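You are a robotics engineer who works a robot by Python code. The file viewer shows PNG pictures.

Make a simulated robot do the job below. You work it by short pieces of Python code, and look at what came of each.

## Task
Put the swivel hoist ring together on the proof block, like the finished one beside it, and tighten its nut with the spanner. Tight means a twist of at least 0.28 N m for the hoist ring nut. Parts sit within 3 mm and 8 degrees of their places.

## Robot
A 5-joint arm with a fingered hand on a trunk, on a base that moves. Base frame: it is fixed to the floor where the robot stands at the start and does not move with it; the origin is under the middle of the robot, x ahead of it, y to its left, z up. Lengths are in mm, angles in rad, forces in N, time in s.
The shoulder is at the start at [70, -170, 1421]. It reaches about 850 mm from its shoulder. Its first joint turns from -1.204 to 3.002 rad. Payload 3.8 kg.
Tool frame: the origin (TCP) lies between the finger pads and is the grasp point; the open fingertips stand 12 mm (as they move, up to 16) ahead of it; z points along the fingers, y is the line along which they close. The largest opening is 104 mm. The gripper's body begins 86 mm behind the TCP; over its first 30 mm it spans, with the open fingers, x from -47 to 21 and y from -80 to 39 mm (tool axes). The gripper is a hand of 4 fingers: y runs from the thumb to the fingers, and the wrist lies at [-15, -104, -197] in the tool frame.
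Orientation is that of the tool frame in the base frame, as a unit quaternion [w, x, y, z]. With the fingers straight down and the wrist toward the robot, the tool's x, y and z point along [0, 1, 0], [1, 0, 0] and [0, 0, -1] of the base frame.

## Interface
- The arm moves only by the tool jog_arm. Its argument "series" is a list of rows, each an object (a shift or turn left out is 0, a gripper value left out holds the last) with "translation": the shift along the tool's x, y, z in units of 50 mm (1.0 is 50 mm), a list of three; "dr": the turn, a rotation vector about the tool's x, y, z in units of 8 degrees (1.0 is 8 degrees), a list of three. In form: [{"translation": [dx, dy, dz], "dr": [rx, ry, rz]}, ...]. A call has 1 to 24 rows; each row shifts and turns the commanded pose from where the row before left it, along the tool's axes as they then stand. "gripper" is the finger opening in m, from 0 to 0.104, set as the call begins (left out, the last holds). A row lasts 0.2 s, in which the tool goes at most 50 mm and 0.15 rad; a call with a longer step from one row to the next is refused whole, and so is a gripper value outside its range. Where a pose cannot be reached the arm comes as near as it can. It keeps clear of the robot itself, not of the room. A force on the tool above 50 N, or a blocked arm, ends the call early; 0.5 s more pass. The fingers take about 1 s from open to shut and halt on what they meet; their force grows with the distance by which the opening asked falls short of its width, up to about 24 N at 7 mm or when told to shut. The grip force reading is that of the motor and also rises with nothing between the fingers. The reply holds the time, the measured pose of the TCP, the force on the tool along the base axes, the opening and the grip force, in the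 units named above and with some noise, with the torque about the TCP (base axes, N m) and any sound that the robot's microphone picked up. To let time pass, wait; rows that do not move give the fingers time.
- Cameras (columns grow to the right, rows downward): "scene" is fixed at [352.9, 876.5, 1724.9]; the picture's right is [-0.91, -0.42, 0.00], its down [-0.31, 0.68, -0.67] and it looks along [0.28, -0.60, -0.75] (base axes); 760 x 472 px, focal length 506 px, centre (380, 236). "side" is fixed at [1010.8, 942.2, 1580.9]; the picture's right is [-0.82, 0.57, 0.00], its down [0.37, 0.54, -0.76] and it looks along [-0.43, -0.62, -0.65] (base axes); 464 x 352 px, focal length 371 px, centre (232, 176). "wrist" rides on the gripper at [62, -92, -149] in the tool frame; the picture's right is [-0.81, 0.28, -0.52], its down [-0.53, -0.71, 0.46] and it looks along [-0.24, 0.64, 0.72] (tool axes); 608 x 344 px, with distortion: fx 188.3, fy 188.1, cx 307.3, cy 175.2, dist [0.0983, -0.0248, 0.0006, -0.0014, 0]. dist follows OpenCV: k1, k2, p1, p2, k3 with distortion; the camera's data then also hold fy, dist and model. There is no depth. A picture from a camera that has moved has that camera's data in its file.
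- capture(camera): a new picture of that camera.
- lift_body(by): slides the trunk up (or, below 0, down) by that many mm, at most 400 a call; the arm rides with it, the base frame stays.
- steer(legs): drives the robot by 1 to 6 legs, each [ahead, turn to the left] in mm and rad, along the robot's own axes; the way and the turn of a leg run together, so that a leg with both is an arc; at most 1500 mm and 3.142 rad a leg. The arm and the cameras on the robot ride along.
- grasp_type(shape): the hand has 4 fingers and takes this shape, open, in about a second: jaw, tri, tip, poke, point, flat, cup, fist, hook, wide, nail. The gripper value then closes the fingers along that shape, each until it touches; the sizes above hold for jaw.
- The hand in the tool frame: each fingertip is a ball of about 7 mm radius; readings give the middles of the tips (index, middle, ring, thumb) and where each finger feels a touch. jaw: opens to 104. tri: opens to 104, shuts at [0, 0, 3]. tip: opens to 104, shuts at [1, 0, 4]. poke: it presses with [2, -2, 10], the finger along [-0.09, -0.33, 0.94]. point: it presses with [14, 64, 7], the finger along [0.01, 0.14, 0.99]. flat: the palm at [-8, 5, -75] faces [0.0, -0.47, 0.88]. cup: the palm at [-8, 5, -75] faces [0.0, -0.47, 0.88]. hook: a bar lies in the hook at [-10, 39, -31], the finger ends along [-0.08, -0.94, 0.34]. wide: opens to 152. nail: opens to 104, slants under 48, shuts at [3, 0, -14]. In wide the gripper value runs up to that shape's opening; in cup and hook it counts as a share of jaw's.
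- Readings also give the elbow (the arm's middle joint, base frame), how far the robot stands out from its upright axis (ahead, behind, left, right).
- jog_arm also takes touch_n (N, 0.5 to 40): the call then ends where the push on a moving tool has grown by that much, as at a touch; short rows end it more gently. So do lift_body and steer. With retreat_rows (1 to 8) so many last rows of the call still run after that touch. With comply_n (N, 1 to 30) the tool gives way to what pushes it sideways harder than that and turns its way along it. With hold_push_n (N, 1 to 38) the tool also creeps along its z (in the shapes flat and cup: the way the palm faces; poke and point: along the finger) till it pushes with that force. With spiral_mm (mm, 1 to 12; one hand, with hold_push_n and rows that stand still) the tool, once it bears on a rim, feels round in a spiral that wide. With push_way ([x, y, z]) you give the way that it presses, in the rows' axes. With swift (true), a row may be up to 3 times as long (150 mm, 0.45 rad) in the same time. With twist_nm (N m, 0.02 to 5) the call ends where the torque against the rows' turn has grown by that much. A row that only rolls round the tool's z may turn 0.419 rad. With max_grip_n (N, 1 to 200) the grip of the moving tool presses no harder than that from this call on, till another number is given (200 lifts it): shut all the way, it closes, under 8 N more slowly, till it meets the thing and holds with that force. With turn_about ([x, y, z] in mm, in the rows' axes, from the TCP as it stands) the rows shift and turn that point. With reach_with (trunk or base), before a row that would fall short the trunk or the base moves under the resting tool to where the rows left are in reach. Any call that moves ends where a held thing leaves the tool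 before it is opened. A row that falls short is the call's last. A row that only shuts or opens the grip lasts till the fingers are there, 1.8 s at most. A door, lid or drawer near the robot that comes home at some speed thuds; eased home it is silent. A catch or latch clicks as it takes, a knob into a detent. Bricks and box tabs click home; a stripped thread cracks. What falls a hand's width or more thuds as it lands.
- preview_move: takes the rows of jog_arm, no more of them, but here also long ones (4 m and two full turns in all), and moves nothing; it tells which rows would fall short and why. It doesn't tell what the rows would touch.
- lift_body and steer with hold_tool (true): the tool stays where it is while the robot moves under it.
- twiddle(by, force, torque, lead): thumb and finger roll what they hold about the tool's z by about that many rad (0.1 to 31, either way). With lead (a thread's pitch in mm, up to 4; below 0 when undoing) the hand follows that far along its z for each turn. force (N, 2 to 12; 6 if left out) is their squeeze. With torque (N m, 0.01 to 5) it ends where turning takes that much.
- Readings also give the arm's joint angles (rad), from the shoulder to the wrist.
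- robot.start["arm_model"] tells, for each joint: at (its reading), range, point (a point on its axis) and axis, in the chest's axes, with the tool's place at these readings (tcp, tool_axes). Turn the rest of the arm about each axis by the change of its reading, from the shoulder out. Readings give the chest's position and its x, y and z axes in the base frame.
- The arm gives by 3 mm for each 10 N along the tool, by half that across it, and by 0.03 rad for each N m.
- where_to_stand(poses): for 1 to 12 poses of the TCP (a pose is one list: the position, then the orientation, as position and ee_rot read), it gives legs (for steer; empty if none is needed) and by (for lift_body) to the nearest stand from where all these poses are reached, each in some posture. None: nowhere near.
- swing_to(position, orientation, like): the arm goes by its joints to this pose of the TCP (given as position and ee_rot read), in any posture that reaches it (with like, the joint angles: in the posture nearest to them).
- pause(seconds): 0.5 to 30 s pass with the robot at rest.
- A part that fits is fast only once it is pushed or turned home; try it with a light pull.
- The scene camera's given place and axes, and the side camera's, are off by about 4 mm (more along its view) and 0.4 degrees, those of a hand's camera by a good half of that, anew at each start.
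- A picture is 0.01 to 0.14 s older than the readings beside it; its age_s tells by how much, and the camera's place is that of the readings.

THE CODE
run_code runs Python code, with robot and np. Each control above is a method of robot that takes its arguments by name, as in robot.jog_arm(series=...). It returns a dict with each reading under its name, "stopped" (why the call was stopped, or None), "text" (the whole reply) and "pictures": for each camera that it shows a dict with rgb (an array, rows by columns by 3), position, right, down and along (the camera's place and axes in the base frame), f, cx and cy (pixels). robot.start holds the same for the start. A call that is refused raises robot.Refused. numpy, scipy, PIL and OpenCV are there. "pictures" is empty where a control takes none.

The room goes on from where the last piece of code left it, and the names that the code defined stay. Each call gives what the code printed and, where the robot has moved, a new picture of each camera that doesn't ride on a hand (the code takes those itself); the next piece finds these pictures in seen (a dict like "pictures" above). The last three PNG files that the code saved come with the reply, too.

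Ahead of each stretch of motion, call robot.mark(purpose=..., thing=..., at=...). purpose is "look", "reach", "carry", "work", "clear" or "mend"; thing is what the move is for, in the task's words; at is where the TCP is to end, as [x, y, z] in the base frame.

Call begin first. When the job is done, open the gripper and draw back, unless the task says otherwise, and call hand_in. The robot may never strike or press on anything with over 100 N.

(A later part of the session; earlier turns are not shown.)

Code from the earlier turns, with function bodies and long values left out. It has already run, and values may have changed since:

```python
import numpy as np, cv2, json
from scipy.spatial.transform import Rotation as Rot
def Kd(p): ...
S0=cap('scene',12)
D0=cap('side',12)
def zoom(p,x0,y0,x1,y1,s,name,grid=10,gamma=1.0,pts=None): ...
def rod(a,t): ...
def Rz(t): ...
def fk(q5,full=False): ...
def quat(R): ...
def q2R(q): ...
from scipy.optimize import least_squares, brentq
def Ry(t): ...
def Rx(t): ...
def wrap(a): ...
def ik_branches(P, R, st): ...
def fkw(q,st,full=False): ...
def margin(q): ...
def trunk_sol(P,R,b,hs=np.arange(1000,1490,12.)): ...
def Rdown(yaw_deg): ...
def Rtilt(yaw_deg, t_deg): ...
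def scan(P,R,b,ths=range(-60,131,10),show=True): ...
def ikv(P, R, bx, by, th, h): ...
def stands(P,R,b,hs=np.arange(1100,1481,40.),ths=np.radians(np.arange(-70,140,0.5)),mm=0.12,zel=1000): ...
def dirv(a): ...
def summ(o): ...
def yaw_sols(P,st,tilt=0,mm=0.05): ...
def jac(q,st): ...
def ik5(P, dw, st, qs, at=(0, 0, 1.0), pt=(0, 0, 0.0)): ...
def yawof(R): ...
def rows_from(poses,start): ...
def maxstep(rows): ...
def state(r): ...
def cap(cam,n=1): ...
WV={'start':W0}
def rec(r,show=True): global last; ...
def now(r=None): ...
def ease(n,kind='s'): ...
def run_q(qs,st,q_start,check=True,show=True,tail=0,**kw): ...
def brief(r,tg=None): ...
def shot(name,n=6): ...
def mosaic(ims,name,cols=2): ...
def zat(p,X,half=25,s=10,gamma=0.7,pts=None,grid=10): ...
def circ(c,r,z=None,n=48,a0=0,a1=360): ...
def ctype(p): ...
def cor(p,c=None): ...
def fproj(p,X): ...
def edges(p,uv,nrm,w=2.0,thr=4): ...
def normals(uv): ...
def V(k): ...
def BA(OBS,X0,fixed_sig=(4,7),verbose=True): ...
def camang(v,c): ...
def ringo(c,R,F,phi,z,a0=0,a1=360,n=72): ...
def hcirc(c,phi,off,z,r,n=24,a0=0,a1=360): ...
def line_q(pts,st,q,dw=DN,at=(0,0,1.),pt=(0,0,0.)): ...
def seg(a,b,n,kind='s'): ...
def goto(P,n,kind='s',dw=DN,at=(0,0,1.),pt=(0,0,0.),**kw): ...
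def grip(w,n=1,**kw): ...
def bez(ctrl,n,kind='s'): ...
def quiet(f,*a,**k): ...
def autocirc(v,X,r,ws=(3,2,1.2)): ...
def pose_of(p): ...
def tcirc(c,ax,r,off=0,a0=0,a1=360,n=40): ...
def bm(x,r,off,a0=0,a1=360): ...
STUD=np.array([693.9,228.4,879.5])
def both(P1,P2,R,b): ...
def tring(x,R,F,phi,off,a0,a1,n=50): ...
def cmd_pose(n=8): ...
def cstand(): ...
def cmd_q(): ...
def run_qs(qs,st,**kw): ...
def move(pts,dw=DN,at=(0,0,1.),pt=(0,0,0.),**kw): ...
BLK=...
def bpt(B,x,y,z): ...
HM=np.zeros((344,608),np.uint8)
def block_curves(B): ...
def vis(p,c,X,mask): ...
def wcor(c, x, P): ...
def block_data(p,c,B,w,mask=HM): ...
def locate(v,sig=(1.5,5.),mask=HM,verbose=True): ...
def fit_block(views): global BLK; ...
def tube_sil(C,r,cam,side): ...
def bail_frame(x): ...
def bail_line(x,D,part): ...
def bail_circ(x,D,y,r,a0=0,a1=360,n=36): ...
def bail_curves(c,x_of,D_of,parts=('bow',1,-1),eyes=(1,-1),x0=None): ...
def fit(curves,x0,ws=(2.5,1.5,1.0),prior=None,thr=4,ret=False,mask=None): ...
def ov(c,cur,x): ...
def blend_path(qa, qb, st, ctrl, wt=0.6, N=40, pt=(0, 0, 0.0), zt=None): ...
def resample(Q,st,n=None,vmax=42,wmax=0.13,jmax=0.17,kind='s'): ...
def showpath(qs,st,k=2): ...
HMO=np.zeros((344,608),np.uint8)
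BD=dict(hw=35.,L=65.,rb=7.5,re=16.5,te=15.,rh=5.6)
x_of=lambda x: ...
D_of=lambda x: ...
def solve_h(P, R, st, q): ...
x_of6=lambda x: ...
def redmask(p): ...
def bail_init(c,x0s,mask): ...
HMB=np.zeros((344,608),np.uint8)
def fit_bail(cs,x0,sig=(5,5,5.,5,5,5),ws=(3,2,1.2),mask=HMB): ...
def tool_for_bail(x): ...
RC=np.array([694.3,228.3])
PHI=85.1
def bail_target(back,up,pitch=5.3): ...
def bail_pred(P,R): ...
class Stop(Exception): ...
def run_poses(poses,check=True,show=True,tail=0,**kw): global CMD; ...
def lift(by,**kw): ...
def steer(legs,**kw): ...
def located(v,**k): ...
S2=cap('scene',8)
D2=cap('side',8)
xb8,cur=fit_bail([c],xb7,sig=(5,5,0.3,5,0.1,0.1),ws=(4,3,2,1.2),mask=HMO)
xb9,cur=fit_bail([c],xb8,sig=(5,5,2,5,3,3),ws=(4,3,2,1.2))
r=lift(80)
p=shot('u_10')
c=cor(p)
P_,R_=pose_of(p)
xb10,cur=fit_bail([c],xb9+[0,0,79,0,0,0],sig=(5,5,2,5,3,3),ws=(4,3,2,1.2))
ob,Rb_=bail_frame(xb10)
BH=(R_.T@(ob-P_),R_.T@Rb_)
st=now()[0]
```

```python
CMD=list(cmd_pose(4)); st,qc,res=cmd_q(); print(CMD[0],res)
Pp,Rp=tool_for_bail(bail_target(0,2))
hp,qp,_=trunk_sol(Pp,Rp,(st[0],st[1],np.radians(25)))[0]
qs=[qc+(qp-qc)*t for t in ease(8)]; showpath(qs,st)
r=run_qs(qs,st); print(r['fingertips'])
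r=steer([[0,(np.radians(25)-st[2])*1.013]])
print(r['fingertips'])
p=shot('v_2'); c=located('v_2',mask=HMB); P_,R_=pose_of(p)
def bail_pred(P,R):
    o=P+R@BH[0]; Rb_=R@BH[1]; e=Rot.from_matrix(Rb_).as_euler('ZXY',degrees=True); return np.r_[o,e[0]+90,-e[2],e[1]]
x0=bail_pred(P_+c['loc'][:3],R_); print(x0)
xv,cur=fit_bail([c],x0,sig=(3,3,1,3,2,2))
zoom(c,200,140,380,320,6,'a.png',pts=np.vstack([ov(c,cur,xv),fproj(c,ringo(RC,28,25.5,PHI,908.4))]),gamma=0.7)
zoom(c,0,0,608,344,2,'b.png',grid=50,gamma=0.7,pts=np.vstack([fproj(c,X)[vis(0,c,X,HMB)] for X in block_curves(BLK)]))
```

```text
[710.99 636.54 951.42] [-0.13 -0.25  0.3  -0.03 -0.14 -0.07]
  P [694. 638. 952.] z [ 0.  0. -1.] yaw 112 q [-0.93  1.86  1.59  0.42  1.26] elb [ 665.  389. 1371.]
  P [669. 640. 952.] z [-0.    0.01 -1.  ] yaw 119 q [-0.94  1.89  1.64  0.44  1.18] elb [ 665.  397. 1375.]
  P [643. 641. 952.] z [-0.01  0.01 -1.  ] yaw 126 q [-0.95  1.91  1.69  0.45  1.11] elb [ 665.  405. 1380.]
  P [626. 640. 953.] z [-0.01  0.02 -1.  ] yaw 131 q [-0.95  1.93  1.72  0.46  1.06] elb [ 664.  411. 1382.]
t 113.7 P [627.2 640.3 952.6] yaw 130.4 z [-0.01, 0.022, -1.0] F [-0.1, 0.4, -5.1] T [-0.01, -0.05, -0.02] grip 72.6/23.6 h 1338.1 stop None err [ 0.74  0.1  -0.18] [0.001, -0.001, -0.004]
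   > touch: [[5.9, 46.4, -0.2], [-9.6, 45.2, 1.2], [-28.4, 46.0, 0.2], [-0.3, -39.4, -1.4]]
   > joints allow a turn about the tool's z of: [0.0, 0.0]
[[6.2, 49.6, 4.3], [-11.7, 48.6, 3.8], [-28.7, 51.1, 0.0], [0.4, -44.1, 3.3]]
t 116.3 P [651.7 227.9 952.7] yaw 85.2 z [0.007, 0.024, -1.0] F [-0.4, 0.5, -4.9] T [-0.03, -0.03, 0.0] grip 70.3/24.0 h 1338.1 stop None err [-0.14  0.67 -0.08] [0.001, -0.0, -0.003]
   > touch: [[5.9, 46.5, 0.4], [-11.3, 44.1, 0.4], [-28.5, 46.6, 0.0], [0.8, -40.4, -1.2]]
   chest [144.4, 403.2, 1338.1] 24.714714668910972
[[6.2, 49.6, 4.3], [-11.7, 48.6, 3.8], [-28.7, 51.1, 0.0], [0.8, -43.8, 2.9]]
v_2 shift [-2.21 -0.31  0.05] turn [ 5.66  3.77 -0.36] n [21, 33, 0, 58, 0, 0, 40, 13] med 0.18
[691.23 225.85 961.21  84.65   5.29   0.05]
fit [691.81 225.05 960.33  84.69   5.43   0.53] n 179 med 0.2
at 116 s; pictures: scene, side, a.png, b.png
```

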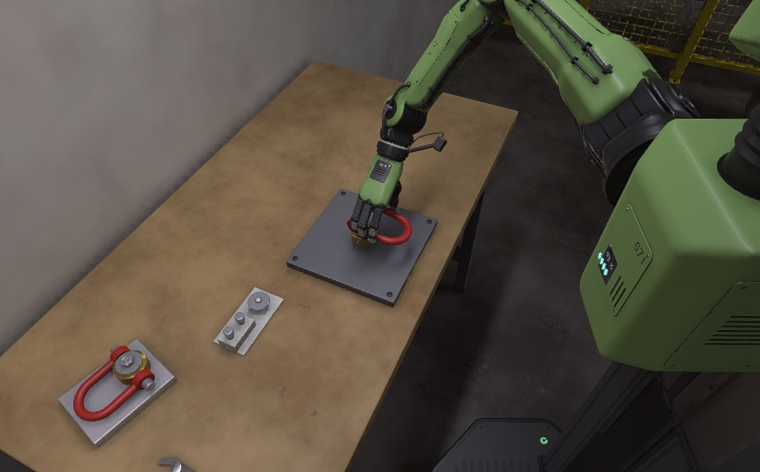

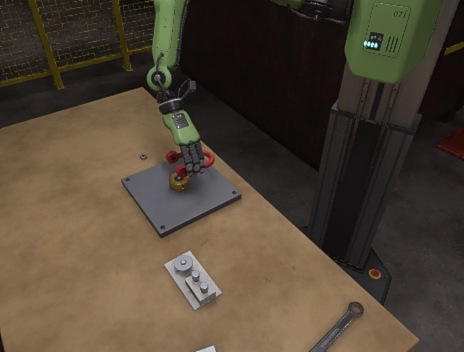

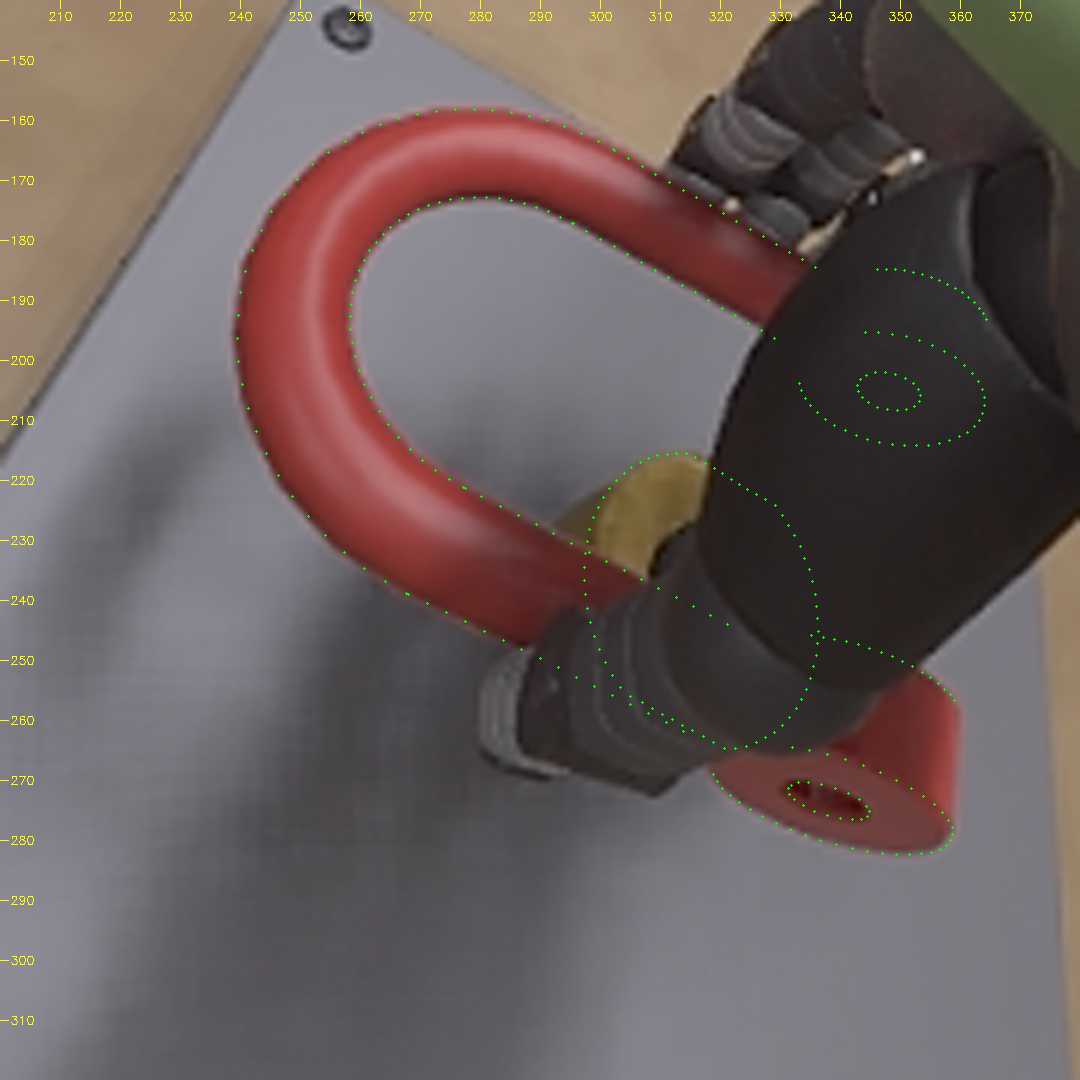

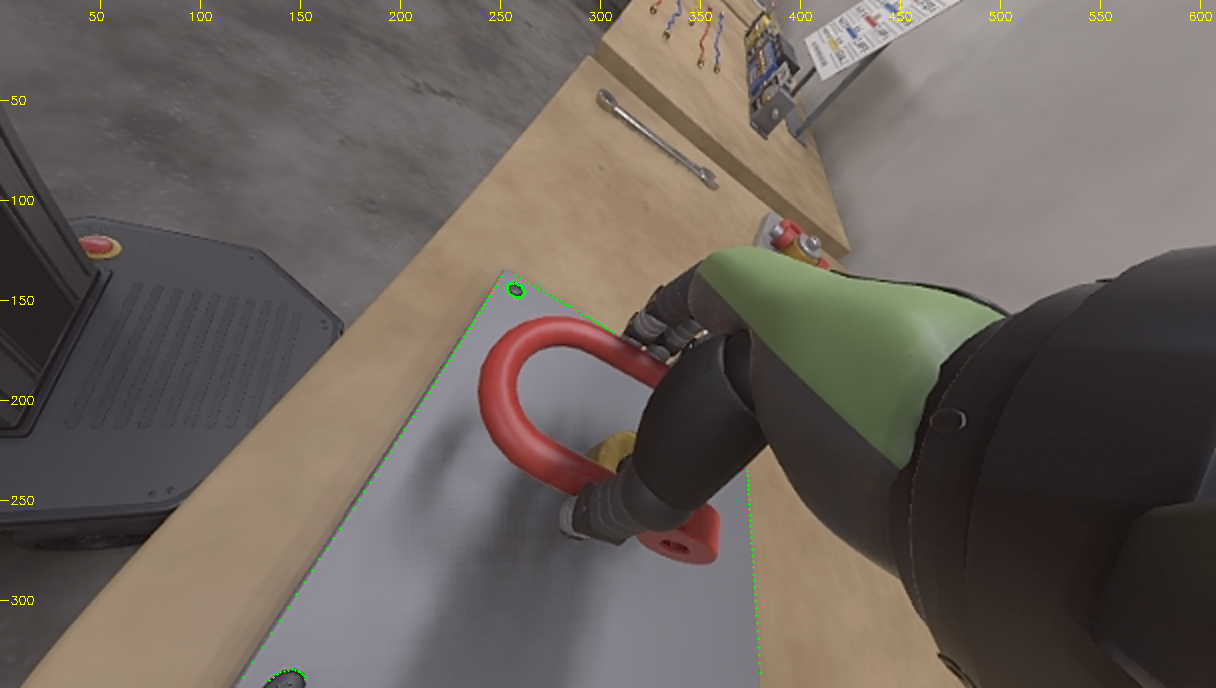

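```python
def refine_fixed(p):
    c0=cor(p); x=np.zeros(6); P=STUD; cs_=block_curves(BLK)
    def data(c,w):
        D=[]
        for X in cs_:
            uv=fproj(c,X); n=normals(uv); e,ok=edges(p,uv,n,w); D.append((e,n,ok))
        return D
    for w in (1.5,1.0):
        D=data(wcor(c0,x,P),w)
        f=lambda y:np.concatenate([((fproj(wcor(c0,y,P),X)-e)*n).sum(1)[ok] for X,(e,n,ok) in zip(cs_,D)]+[y[:3]/1.5*0.4,y[3:]/3*0.4])
        x=least_squares(f,x,loss='cauchy',f_scale=0.3).x
    print('fixed cam',x); return x
FX={'S':refine_fixed(S2),'D':refine_fixed(D2)}
def fcam(name,n=8):
    p=cap(name,n); return wcor(cor(p),FX[ctype(p)],STUD)
for k in (S2,D2):
    k=wcor(cor(k),FX[ctype(k)],STUD); a=camang(k,RC)
    fit([(k,lambda x:ringo(x,28,25.5,PHI,908.4,a+90,a+270)),(k,lambda x:ringo(x,28,25.5,PHI,884.4,a-70,a+70)),(k,lambda x:circ(x,13.6,908.4,a0=a-100,a1=a+100))],RC,ws=(1.5,1))
Sx,Dx=fcam('scene'),fcam('side')
def red_only(k):
    a=k['f32']; o=dict(k); o.pop('spl',None); red=np.clip((a[...,0]-1.25*a[...,1]),0,None); o['f32']=np.stack([red]*3,-1); return o
xv2,cur=fit_bail([red_only(Sx),red_only(Dx)],xv,sig=(3,3,2,1,0.3,0.3),ws=(2,1.5,1))
mosaic([zat(k,xv[:3]-[30,0,15],half=40,s=8,pts=np.vstack([fproj(k,f(xv)) for _,f in bail_curves(k,x_of6,D_of,x0=xv)]+[fproj(k,ringo(RC,28,25.5,PHI,884.4))])) for k in (Sx,Dx)],'b.png')
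```

```text
fixed cam [ 1.03 -2.3  -3.07  0.04  0.64 -3.24]
fixed cam [-0.2  -0.59 -0.61  3.32 -1.12 -0.93]
fit [695.19 226.84] n 157 med 0.23
fit [693.27 225.55] n 150 med 0.21
fit [692.93 226.14 960.83  84.45   6.58   1.94] n 333 med 0.13
at 116 s; pictures: b.png
```

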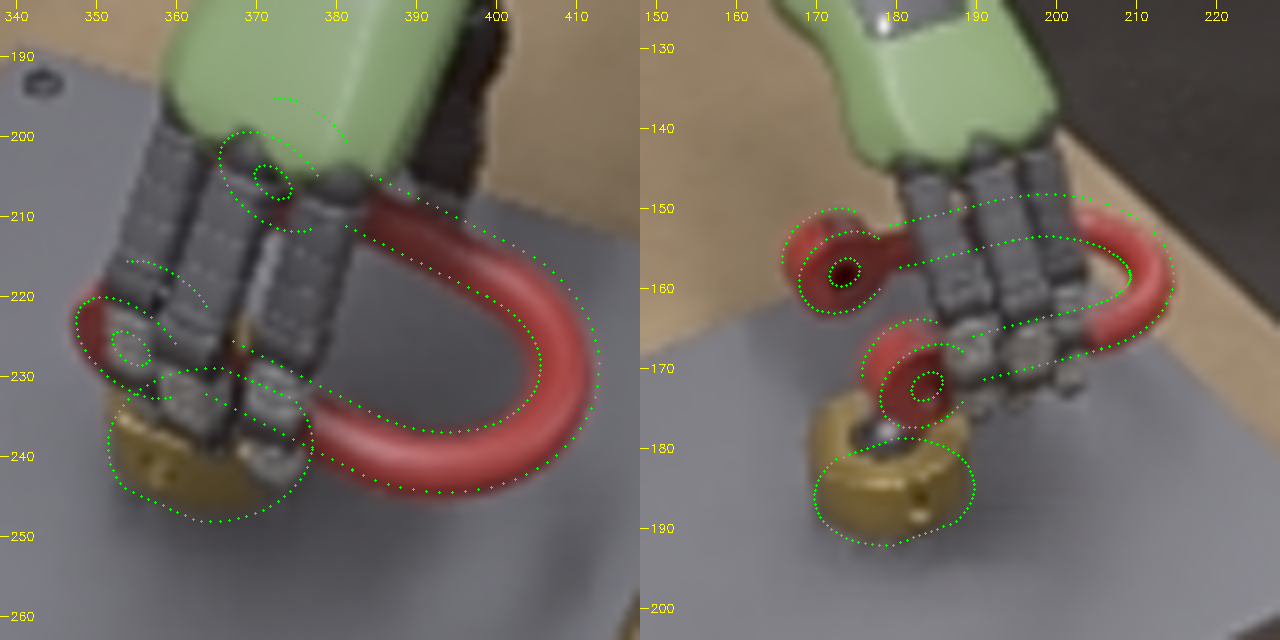

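```python
RC=np.array([693.8,228.5])
def adjust(dP,dR=np.zeros(3),pt=(0,0,0.),n=2,**kw):
    # arm part of a full-pose change; returns the trunk part that is left
    st,qc,_=cmd_q(); P,R=fkw(qc,st); pt=np.array(pt,float)
    R2=Rot.from_rotvec(dR).as_matrix()@R; P2=P+R@pt+dP-R2@pt
    qg,hg=solve_h(P2,R2,st,qc)
    r=run_qs([qc+(qg-qc)*t for t in ease(n,'l')],st,**kw)
    return hg-st[3]
dh=adjust(np.array([1.7,2.8,-26.]),np.array([0,0,0.006]),pt=BH[0]); print(dh)
r=lift(dh)
def look_bail(name):
    p=shot(name); c=located(name,mask=HMB); P_,R_=pose_of(p)
    Rl=Rot.from_rotvec(c['loc'][3:]/1000).as_matrix()
    x0=bail_pred(P_+c['loc'][:3],R_); print('pred',x0)
    xv,cur=fit_bail([c],x0,sig=(3,3,0.5,3,2,2))
    Sx,Dx=fcam('scene'),fcam('side')
    xv2,_=fit_bail([red_only(Sx),red_only(Dx)],xv,sig=(3,3,1,1,0.3,0.3),ws=(2,1.5,1))
    rg=np.vstack([ringo(RC,28,25.5,PHI,909.6),circ([*RC,909.6],13.6)])
    zoom(c,200,140,380,320,6,'a.png',pts=np.vstack([ov(c,cur,xv),fproj(c,rg)]),gamma=0.7)
    mosaic([zat(k,xv[:3]-[20,0,5],half=32,s=10) for k in (Sx,Dx)],'b.png')
    return xv,xv2
xv,xv2=look_bail('v_3')
```

```text
t 117.0 P [653.  227.9 956.5] yaw 85.8 z [0.009, 0.024, -1.0] F [-0.2, -0.4, -4.8] T [-0.01, -0.04, 0.0] grip 70.2/23.9 h 1337.3 stop None err [-0.63 -1.95  0.84] [0.001, -0.002, 0.001]
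   > touch: [[6.3, 46.0, -0.3], [-11.0, 45.5, 1.1], [-27.8, 46.3, 0.0], [1.1, -39.9, -0.2]]
   > joints allow a turn about the tool's z of: [0.0, 0.0]
-29.017462491079414
t 118.0 P [651.4 229.  926.9] yaw 85.6 z [0.009, 0.024, -1.0] F [-0.1, -0.2, -5.4] T [-0.03, -0.03, -0.02] grip 70.3/24.3 h 1309.6 stop None err [-2.23 -0.85  0.26] [0.001, -0.002, -0.001]
   > touch: [[6.0, 46.4, -0.5], [-11.4, 45.1, 1.3], [-26.9, 45.6, -0.7], [0.5, -39.5, -1.2]]
v_3 shift [-0.19  0.48 -0.7 ] turn [ 1.53  2.8  -2.06] n [22, 34, 0, 56, 0, 0, 40, 0] med 0.13
pred [692.94 228.08 934.75  85.1    5.41   0.05]
fit [693.7  228.56 934.75  85.28   5.52   0.32] n 175 med 0.22
fit [694.95 228.45 935.19  84.4    6.44   1.78] n 322 med 0.19
at 118 s; pictures: scene, side, a.png, b.png
```

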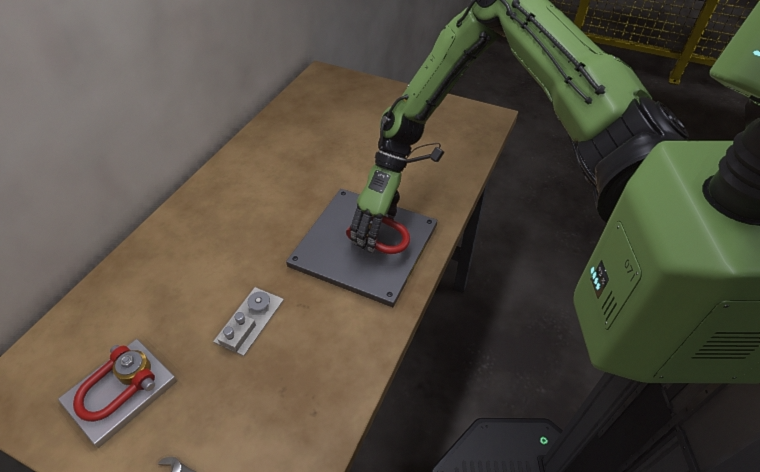

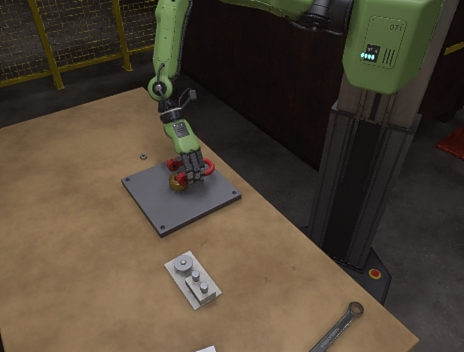

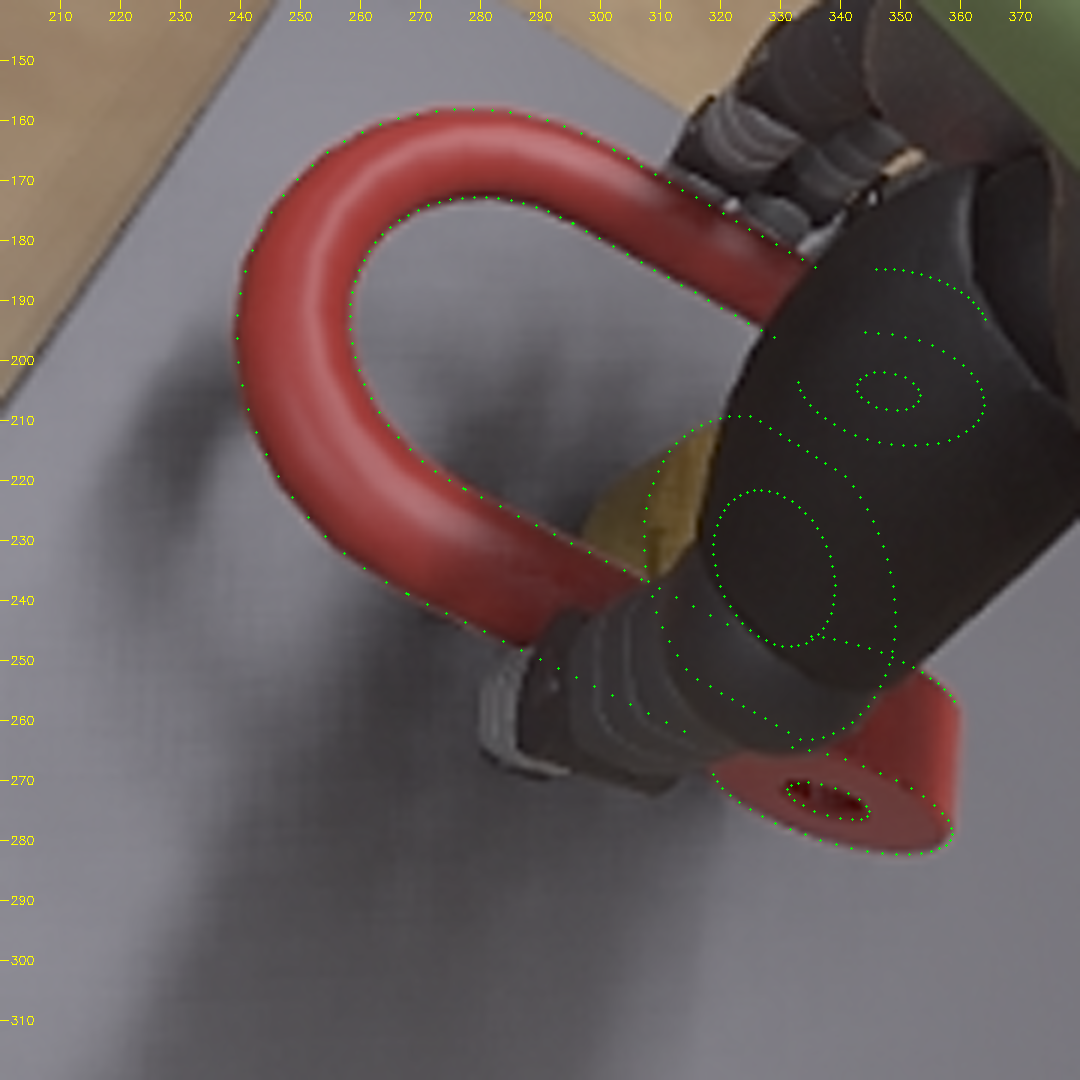

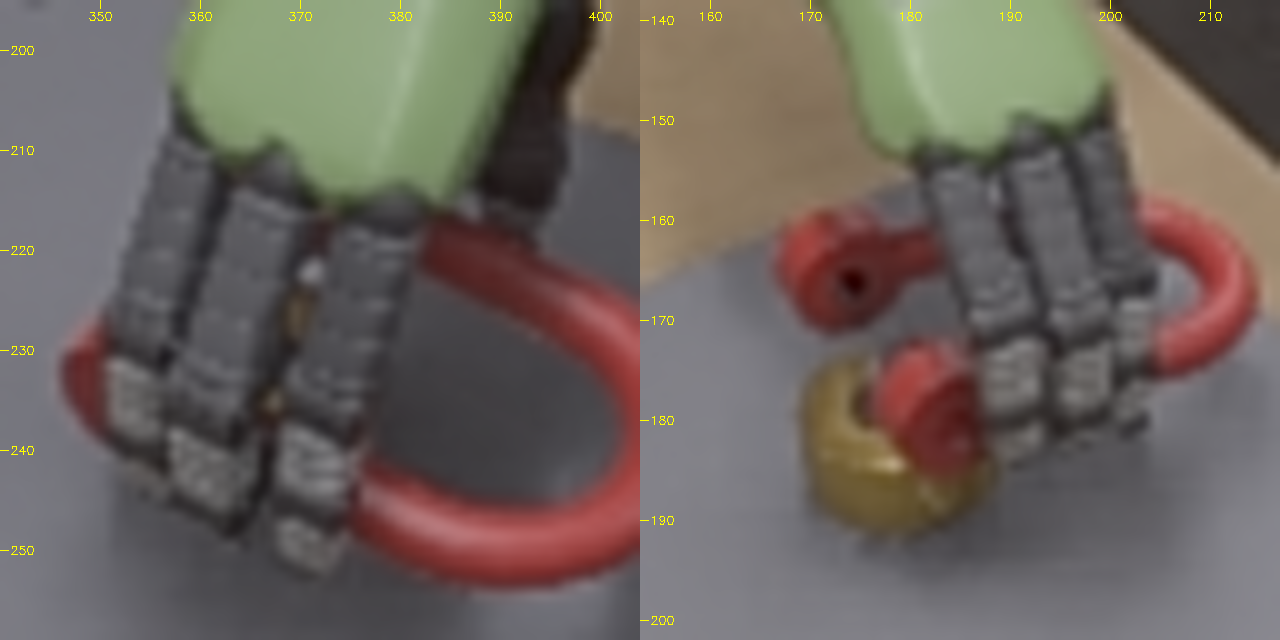

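```python
r=lift(-42,touch_n=4); print(r['fingertips'])
xv,xv2=look_bail('v_4')
```

```text
t 120.2 P [653.7 227.8 907.9] yaw 85.5 z [0.005, 0.022, -1.0] F [0.1, -1.2, -5.5] T [0.0, -0.01, -0.03] grip 68.8/24.4 h 1292.6 stop the force on the tool changed by as much as was asked; the commanded pose is now the measured one err [0. 0. 0.] [0.0, 0.0, 0.0]
   > touch: [[6.4, 46.4, -0.1], [-9.9, 44.3, -2.6], [-26.9, 45.8, -6.0], [-0.5, -39.4, -3.3]]
   > stopped: the force on the tool changed by as much as was asked; the commanded pose is now the measured one
[[6.2, 49.6, 4.3], [-11.5, 46.6, 4.2], [-26.7, 48.4, 1.0], [-0.4, -42.8, 3.6]]
v_4 shift [-0.18  0.73  0.17] turn [-4.09 -0.95  0.12] n [23, 24, 0, 54, 0, 0, 40, 0] med 0.11
pred [695.28 227.06 916.44  84.99   5.19  -0.07]
fit [693.95 227.81 916.45  86.6    4.33   2.92] n 77 med 0.38
fit [694.69 227.81 916.51  88.74   4.34   4.27] n 120 med 0.3
at 120 s; pictures: scene, side, a.png, b.png
```

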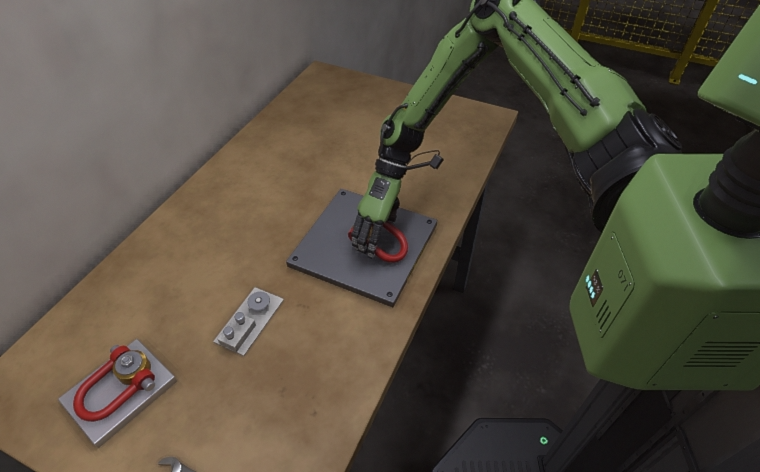

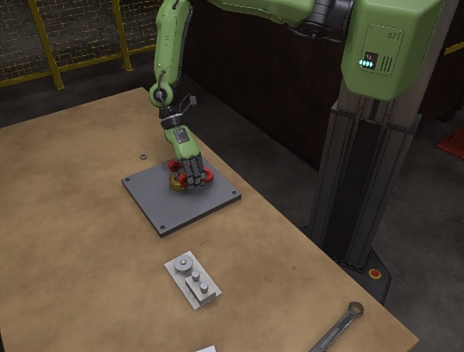

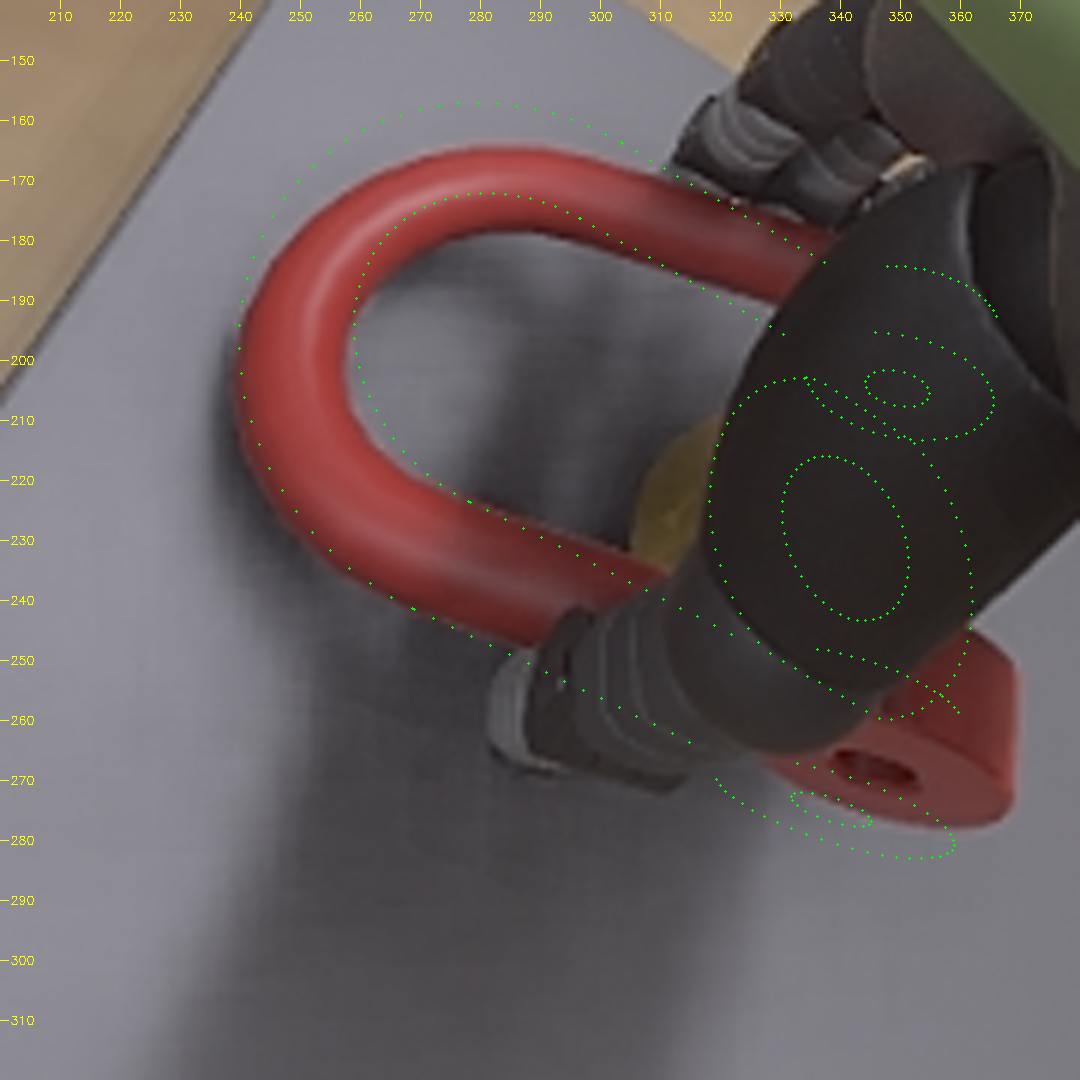

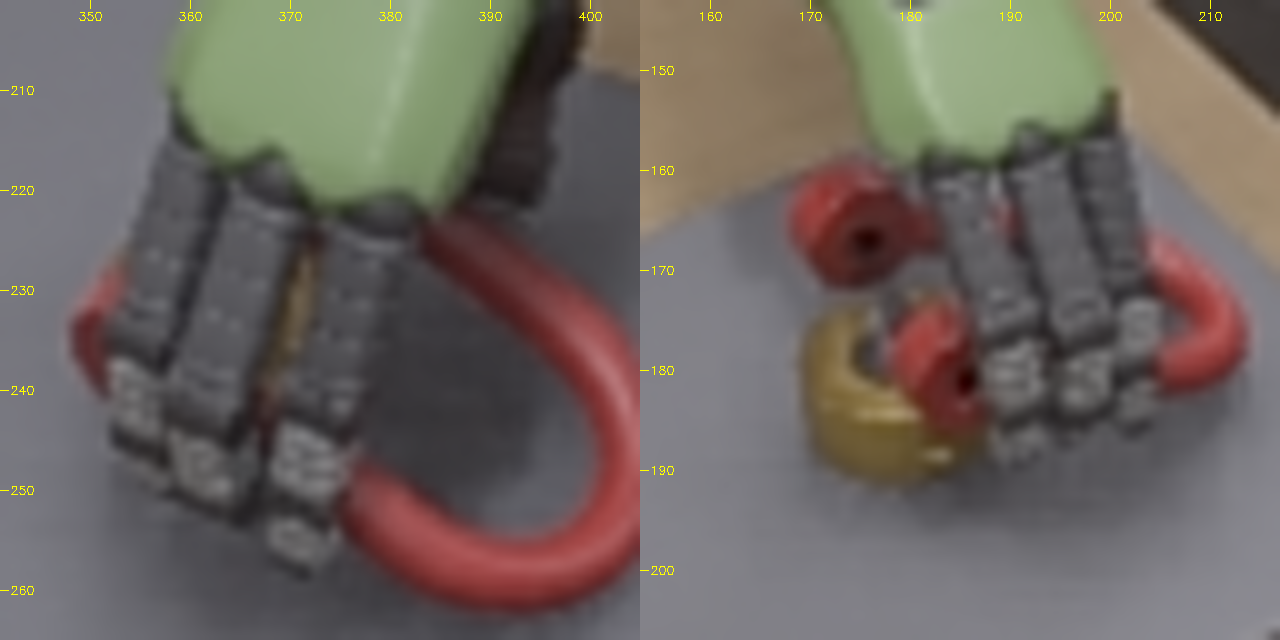

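```python
c=located('v_4',mask=HMB); Sx,Dx=fcam('scene'),fcam('side')
xi=bail_init(c,[np.array([693,228,z,85,pi,0]) for z,pi in ((928,22),(925,18),(932,25))],HMB); print(xi)
xv,cur=fit_bail([c],xi,sig=(3,3,3,3,3,3))
xv2,_=fit_bail([red_only(Sx),red_only(Dx)],xv,sig=(3,3,1,1,0.5,0.5),ws=(2,1.5,1))
zoom(c,200,140,380,320,6,'a.png',pts=ov(c,cur,xv),gamma=0.7)
# sizes of the bail from all wrist views of it lying still
vs=['u_1','u_2','s_1']
cs=[cor(WV[v]) for v in vs]+[cor(S0),cor(D0)]
keys=['hw','L','rb','re','te','rh']
def xo(i): return lambda x:[x[8+3*i],x[9+3*i],x[10+3*i],x[6],x[7],0]
Do=lambda x:dict(zip(keys,x[:6]))
x0=np.r_[[BD[k] for k in keys],98.2,5.3,702.2,637.6,879.5,701.7,637.7,880.1,700.8,639.8,877.7,700.8,639.8,877.7,700.8,639.8,877.7]
cur2=sum([bail_curves(k,xo(i),Do,x0=x0) for i,k in enumerate(cs)],[])
HM2=HMO.copy()
xx=fit(cur2,x0,ws=(1.5,1.0),prior=lambda x:(x-x0)/2*0.3,mask=HM2)
mosaic([zat(cs[0],(305,205),half=18,s=16,pts=ov(cs[0],cur2,xx)),zat(cs[1],(335,270),half=24,s=12,pts=ov(cs[1],cur2,xx))],'b.png')
```

```text
v_4 shift [-0.18  0.73  0.17] turn [-4.09 -0.95  0.12] n [23, 24, 0, 54, 0, 0, 40, 0] med 0.11
[689.02 225.46 938.46  84.2   24.19  -2.97]
fit [690.   228.4  933.23  85.58  23.05  -2.  ] n 137 med 0.23
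fit [690.33 228.61 931.34  85.68  24.67   1.81] n 301 med 0.14
fit [ 35.02  65.13   7.83  16.79  15.31   5.56  98.42   5.21 702.44 638.07 878.52 701.76 638.54 878.81 700.49 639.93 877.7  700.8  640.   878.1  701.13 639.7  877.77] n 999 med 0.12
at 120 s; pictures: a.png, b.png
```

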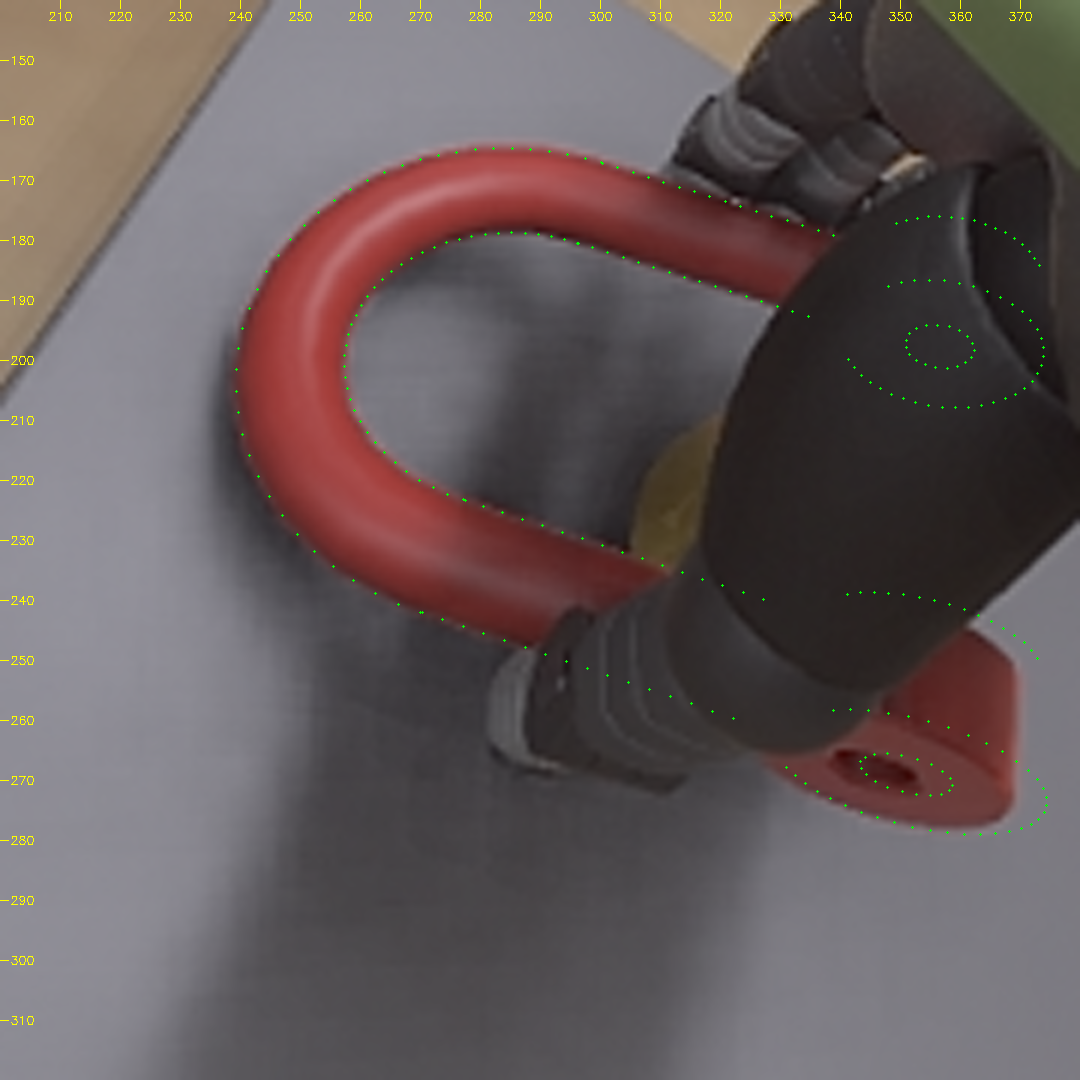

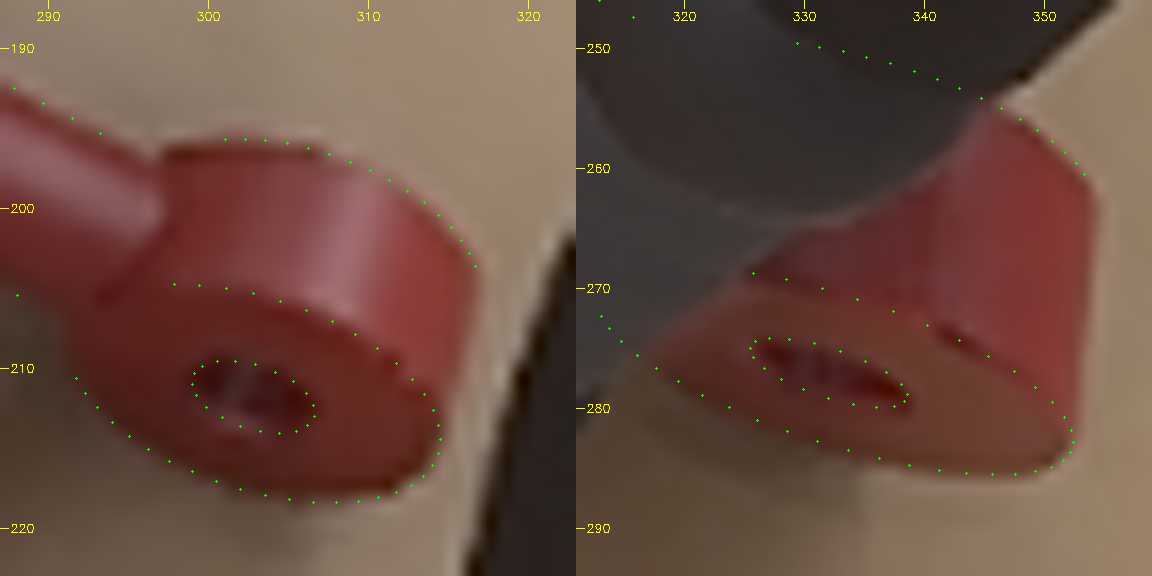

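```python
BD=dict(hw=35.,L=65.1,rb=7.7,re=16.7,te=15.3,rh=5.56)
S2f=wcor(cor(S2),FX['S'],STUD); D2f=wcor(cor(D2),FX['D'],STUD)
cv1=located('v_1',mask=HM); cv2_=located('v_2',mask=HMB); cv3=located('v_3',mask=HMB); cv4=located('v_4',mask=HMB); cs7=located('s_7',mask=HMO)
mosaic([zat(k,[*RC,900],half=32,s=9,pts=fproj(k,np.vstack([ringo(RC,28,25.8,PHI,909.5),ringo(RC,28,25.8,PHI,885),circ([*RC,909.5],13.6),hcirc(RC,PHI,-25.8,897,5.5),hcirc(RC,PHI,25.8,897,5.5)]))) for k in (cv1,cv2_,S2f,D2f)],'a.png')
```

```text
v_1 shift [-0.59  1.04 -0.16] turn [ 6.94 -5.    0.46] n [33, 25, 0, 40, 0, 0, 40, 0] med 0.14
v_2 shift [-2.21 -0.31  0.05] turn [ 5.66  3.77 -0.36] n [21, 33, 0, 58, 0, 0, 40, 13] med 0.18
v_3 shift [-0.19  0.48 -0.7 ] turn [ 1.53  2.8  -2.06] n [22, 34, 0, 56, 0, 0, 40, 0] med 0.13
v_4 shift [-0.18  0.73  0.17] turn [-4.09 -0.95  0.12] n [23, 24, 0, 54, 0, 0, 40, 0] med 0.11
s_7 shift [-1.71  0.72  0.74] turn [ 5.11 -2.31 -0.61] n [60, 17, 34, 33, 40, 39, 40, 0] med 0.13
at 120 s; pictures: a.png
```

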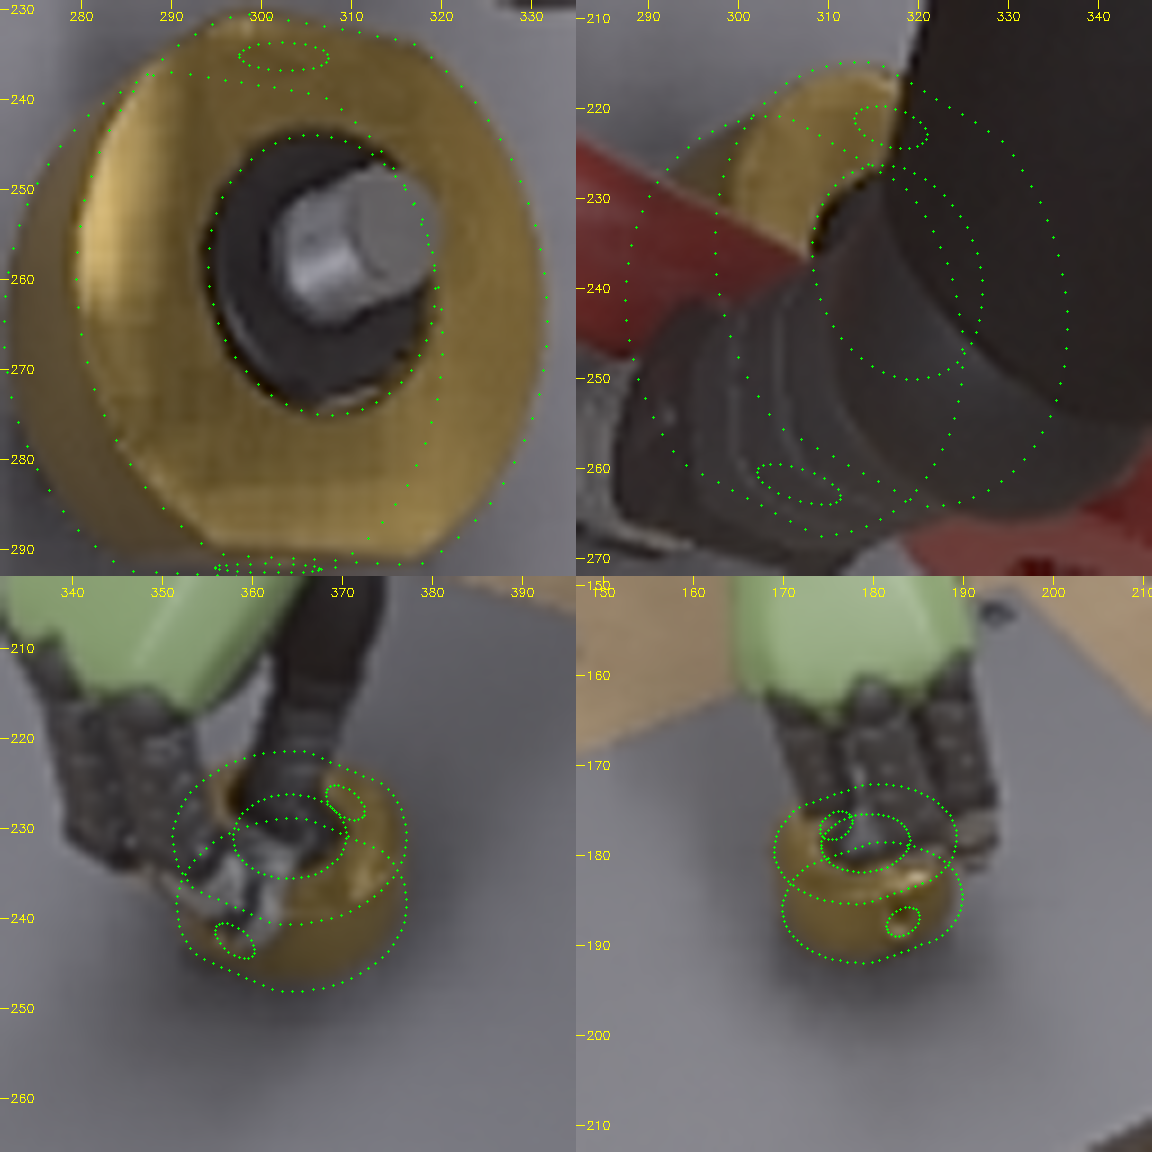

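```python
CMD=list(cmd_pose(4)); print(CMD[0],last['position'])
dh=adjust(-1.6*dirv(PHI)+[0,0,0.],n=1); print(dh)
r=lift(-22+dh,touch_n=5.5); print(r['fingertips'])
p=shot('v_5'); c=located('v_5',mask=HMB); Sx,Dx=fcam('scene'),fcam('side')
zoom(c,200,140,380,320,6,'a.png',gamma=0.7)
mosaic([zat(k,[675,228,900],half=32,s=10) for k in (Sx,Dx)],'b.png')
```

```text
[652.39 228.2  908.1 ] [653.7, 227.8, 907.9]
t 120.6 P [652.8 228.1 907.8] yaw 85.5 z [0.007, 0.024, -1.0] F [1.0, 0.2, -5.0] T [0.01, -0.08, 0.0] grip 69.3/23.6 h 1292.5 stop None err [0.09 1.19 1.22] [0.001, 0.002, -0.002]
   > touch: [[5.8, 46.0, -1.4], [-9.6, 44.9, -3.3], [-27.7, 45.8, -6.4], [-0.2, -39.7, -2.9]]
   > joints allow a turn about the tool's z of: [0.0, 0.0]
0.9465190242403878
t 121.7 P [652.8 224.7 906. ] yaw 85.6 z [0.003, 0.024, -1.0] F [1.2, 0.1, -4.9] T [-0.01, 0.01, 0.0] grip 70.8/24.4 h 1292.1 stop the force on the tool changed by as much as was asked; the commanded pose is now the measured one err [0. 0. 0.] [0.0, 0.0, 0.0]
   > touch: [[6.0, 46.8, -0.9], [-9.1, 45.1, -2.9], [-28.4, 46.7, -5.3], [1.9, -39.5, -3.3]]
   > stopped: the force on the tool changed by as much as was asked; the commanded pose is now the measured one
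[[6.2, 49.6, 4.3], [-11.0, 45.3, 3.6], [-26.7, 48.4, 1.0], [1.1, -43.1, 2.9]]
v_5 shift [-0.37 -0.49  0.5 ] turn [ 1.18  4.42 -0.99] n [22, 24, 0, 56, 0, 0, 40, 9] med 0.12
at 122 s; pictures: scene, side, a.png, b.png
```

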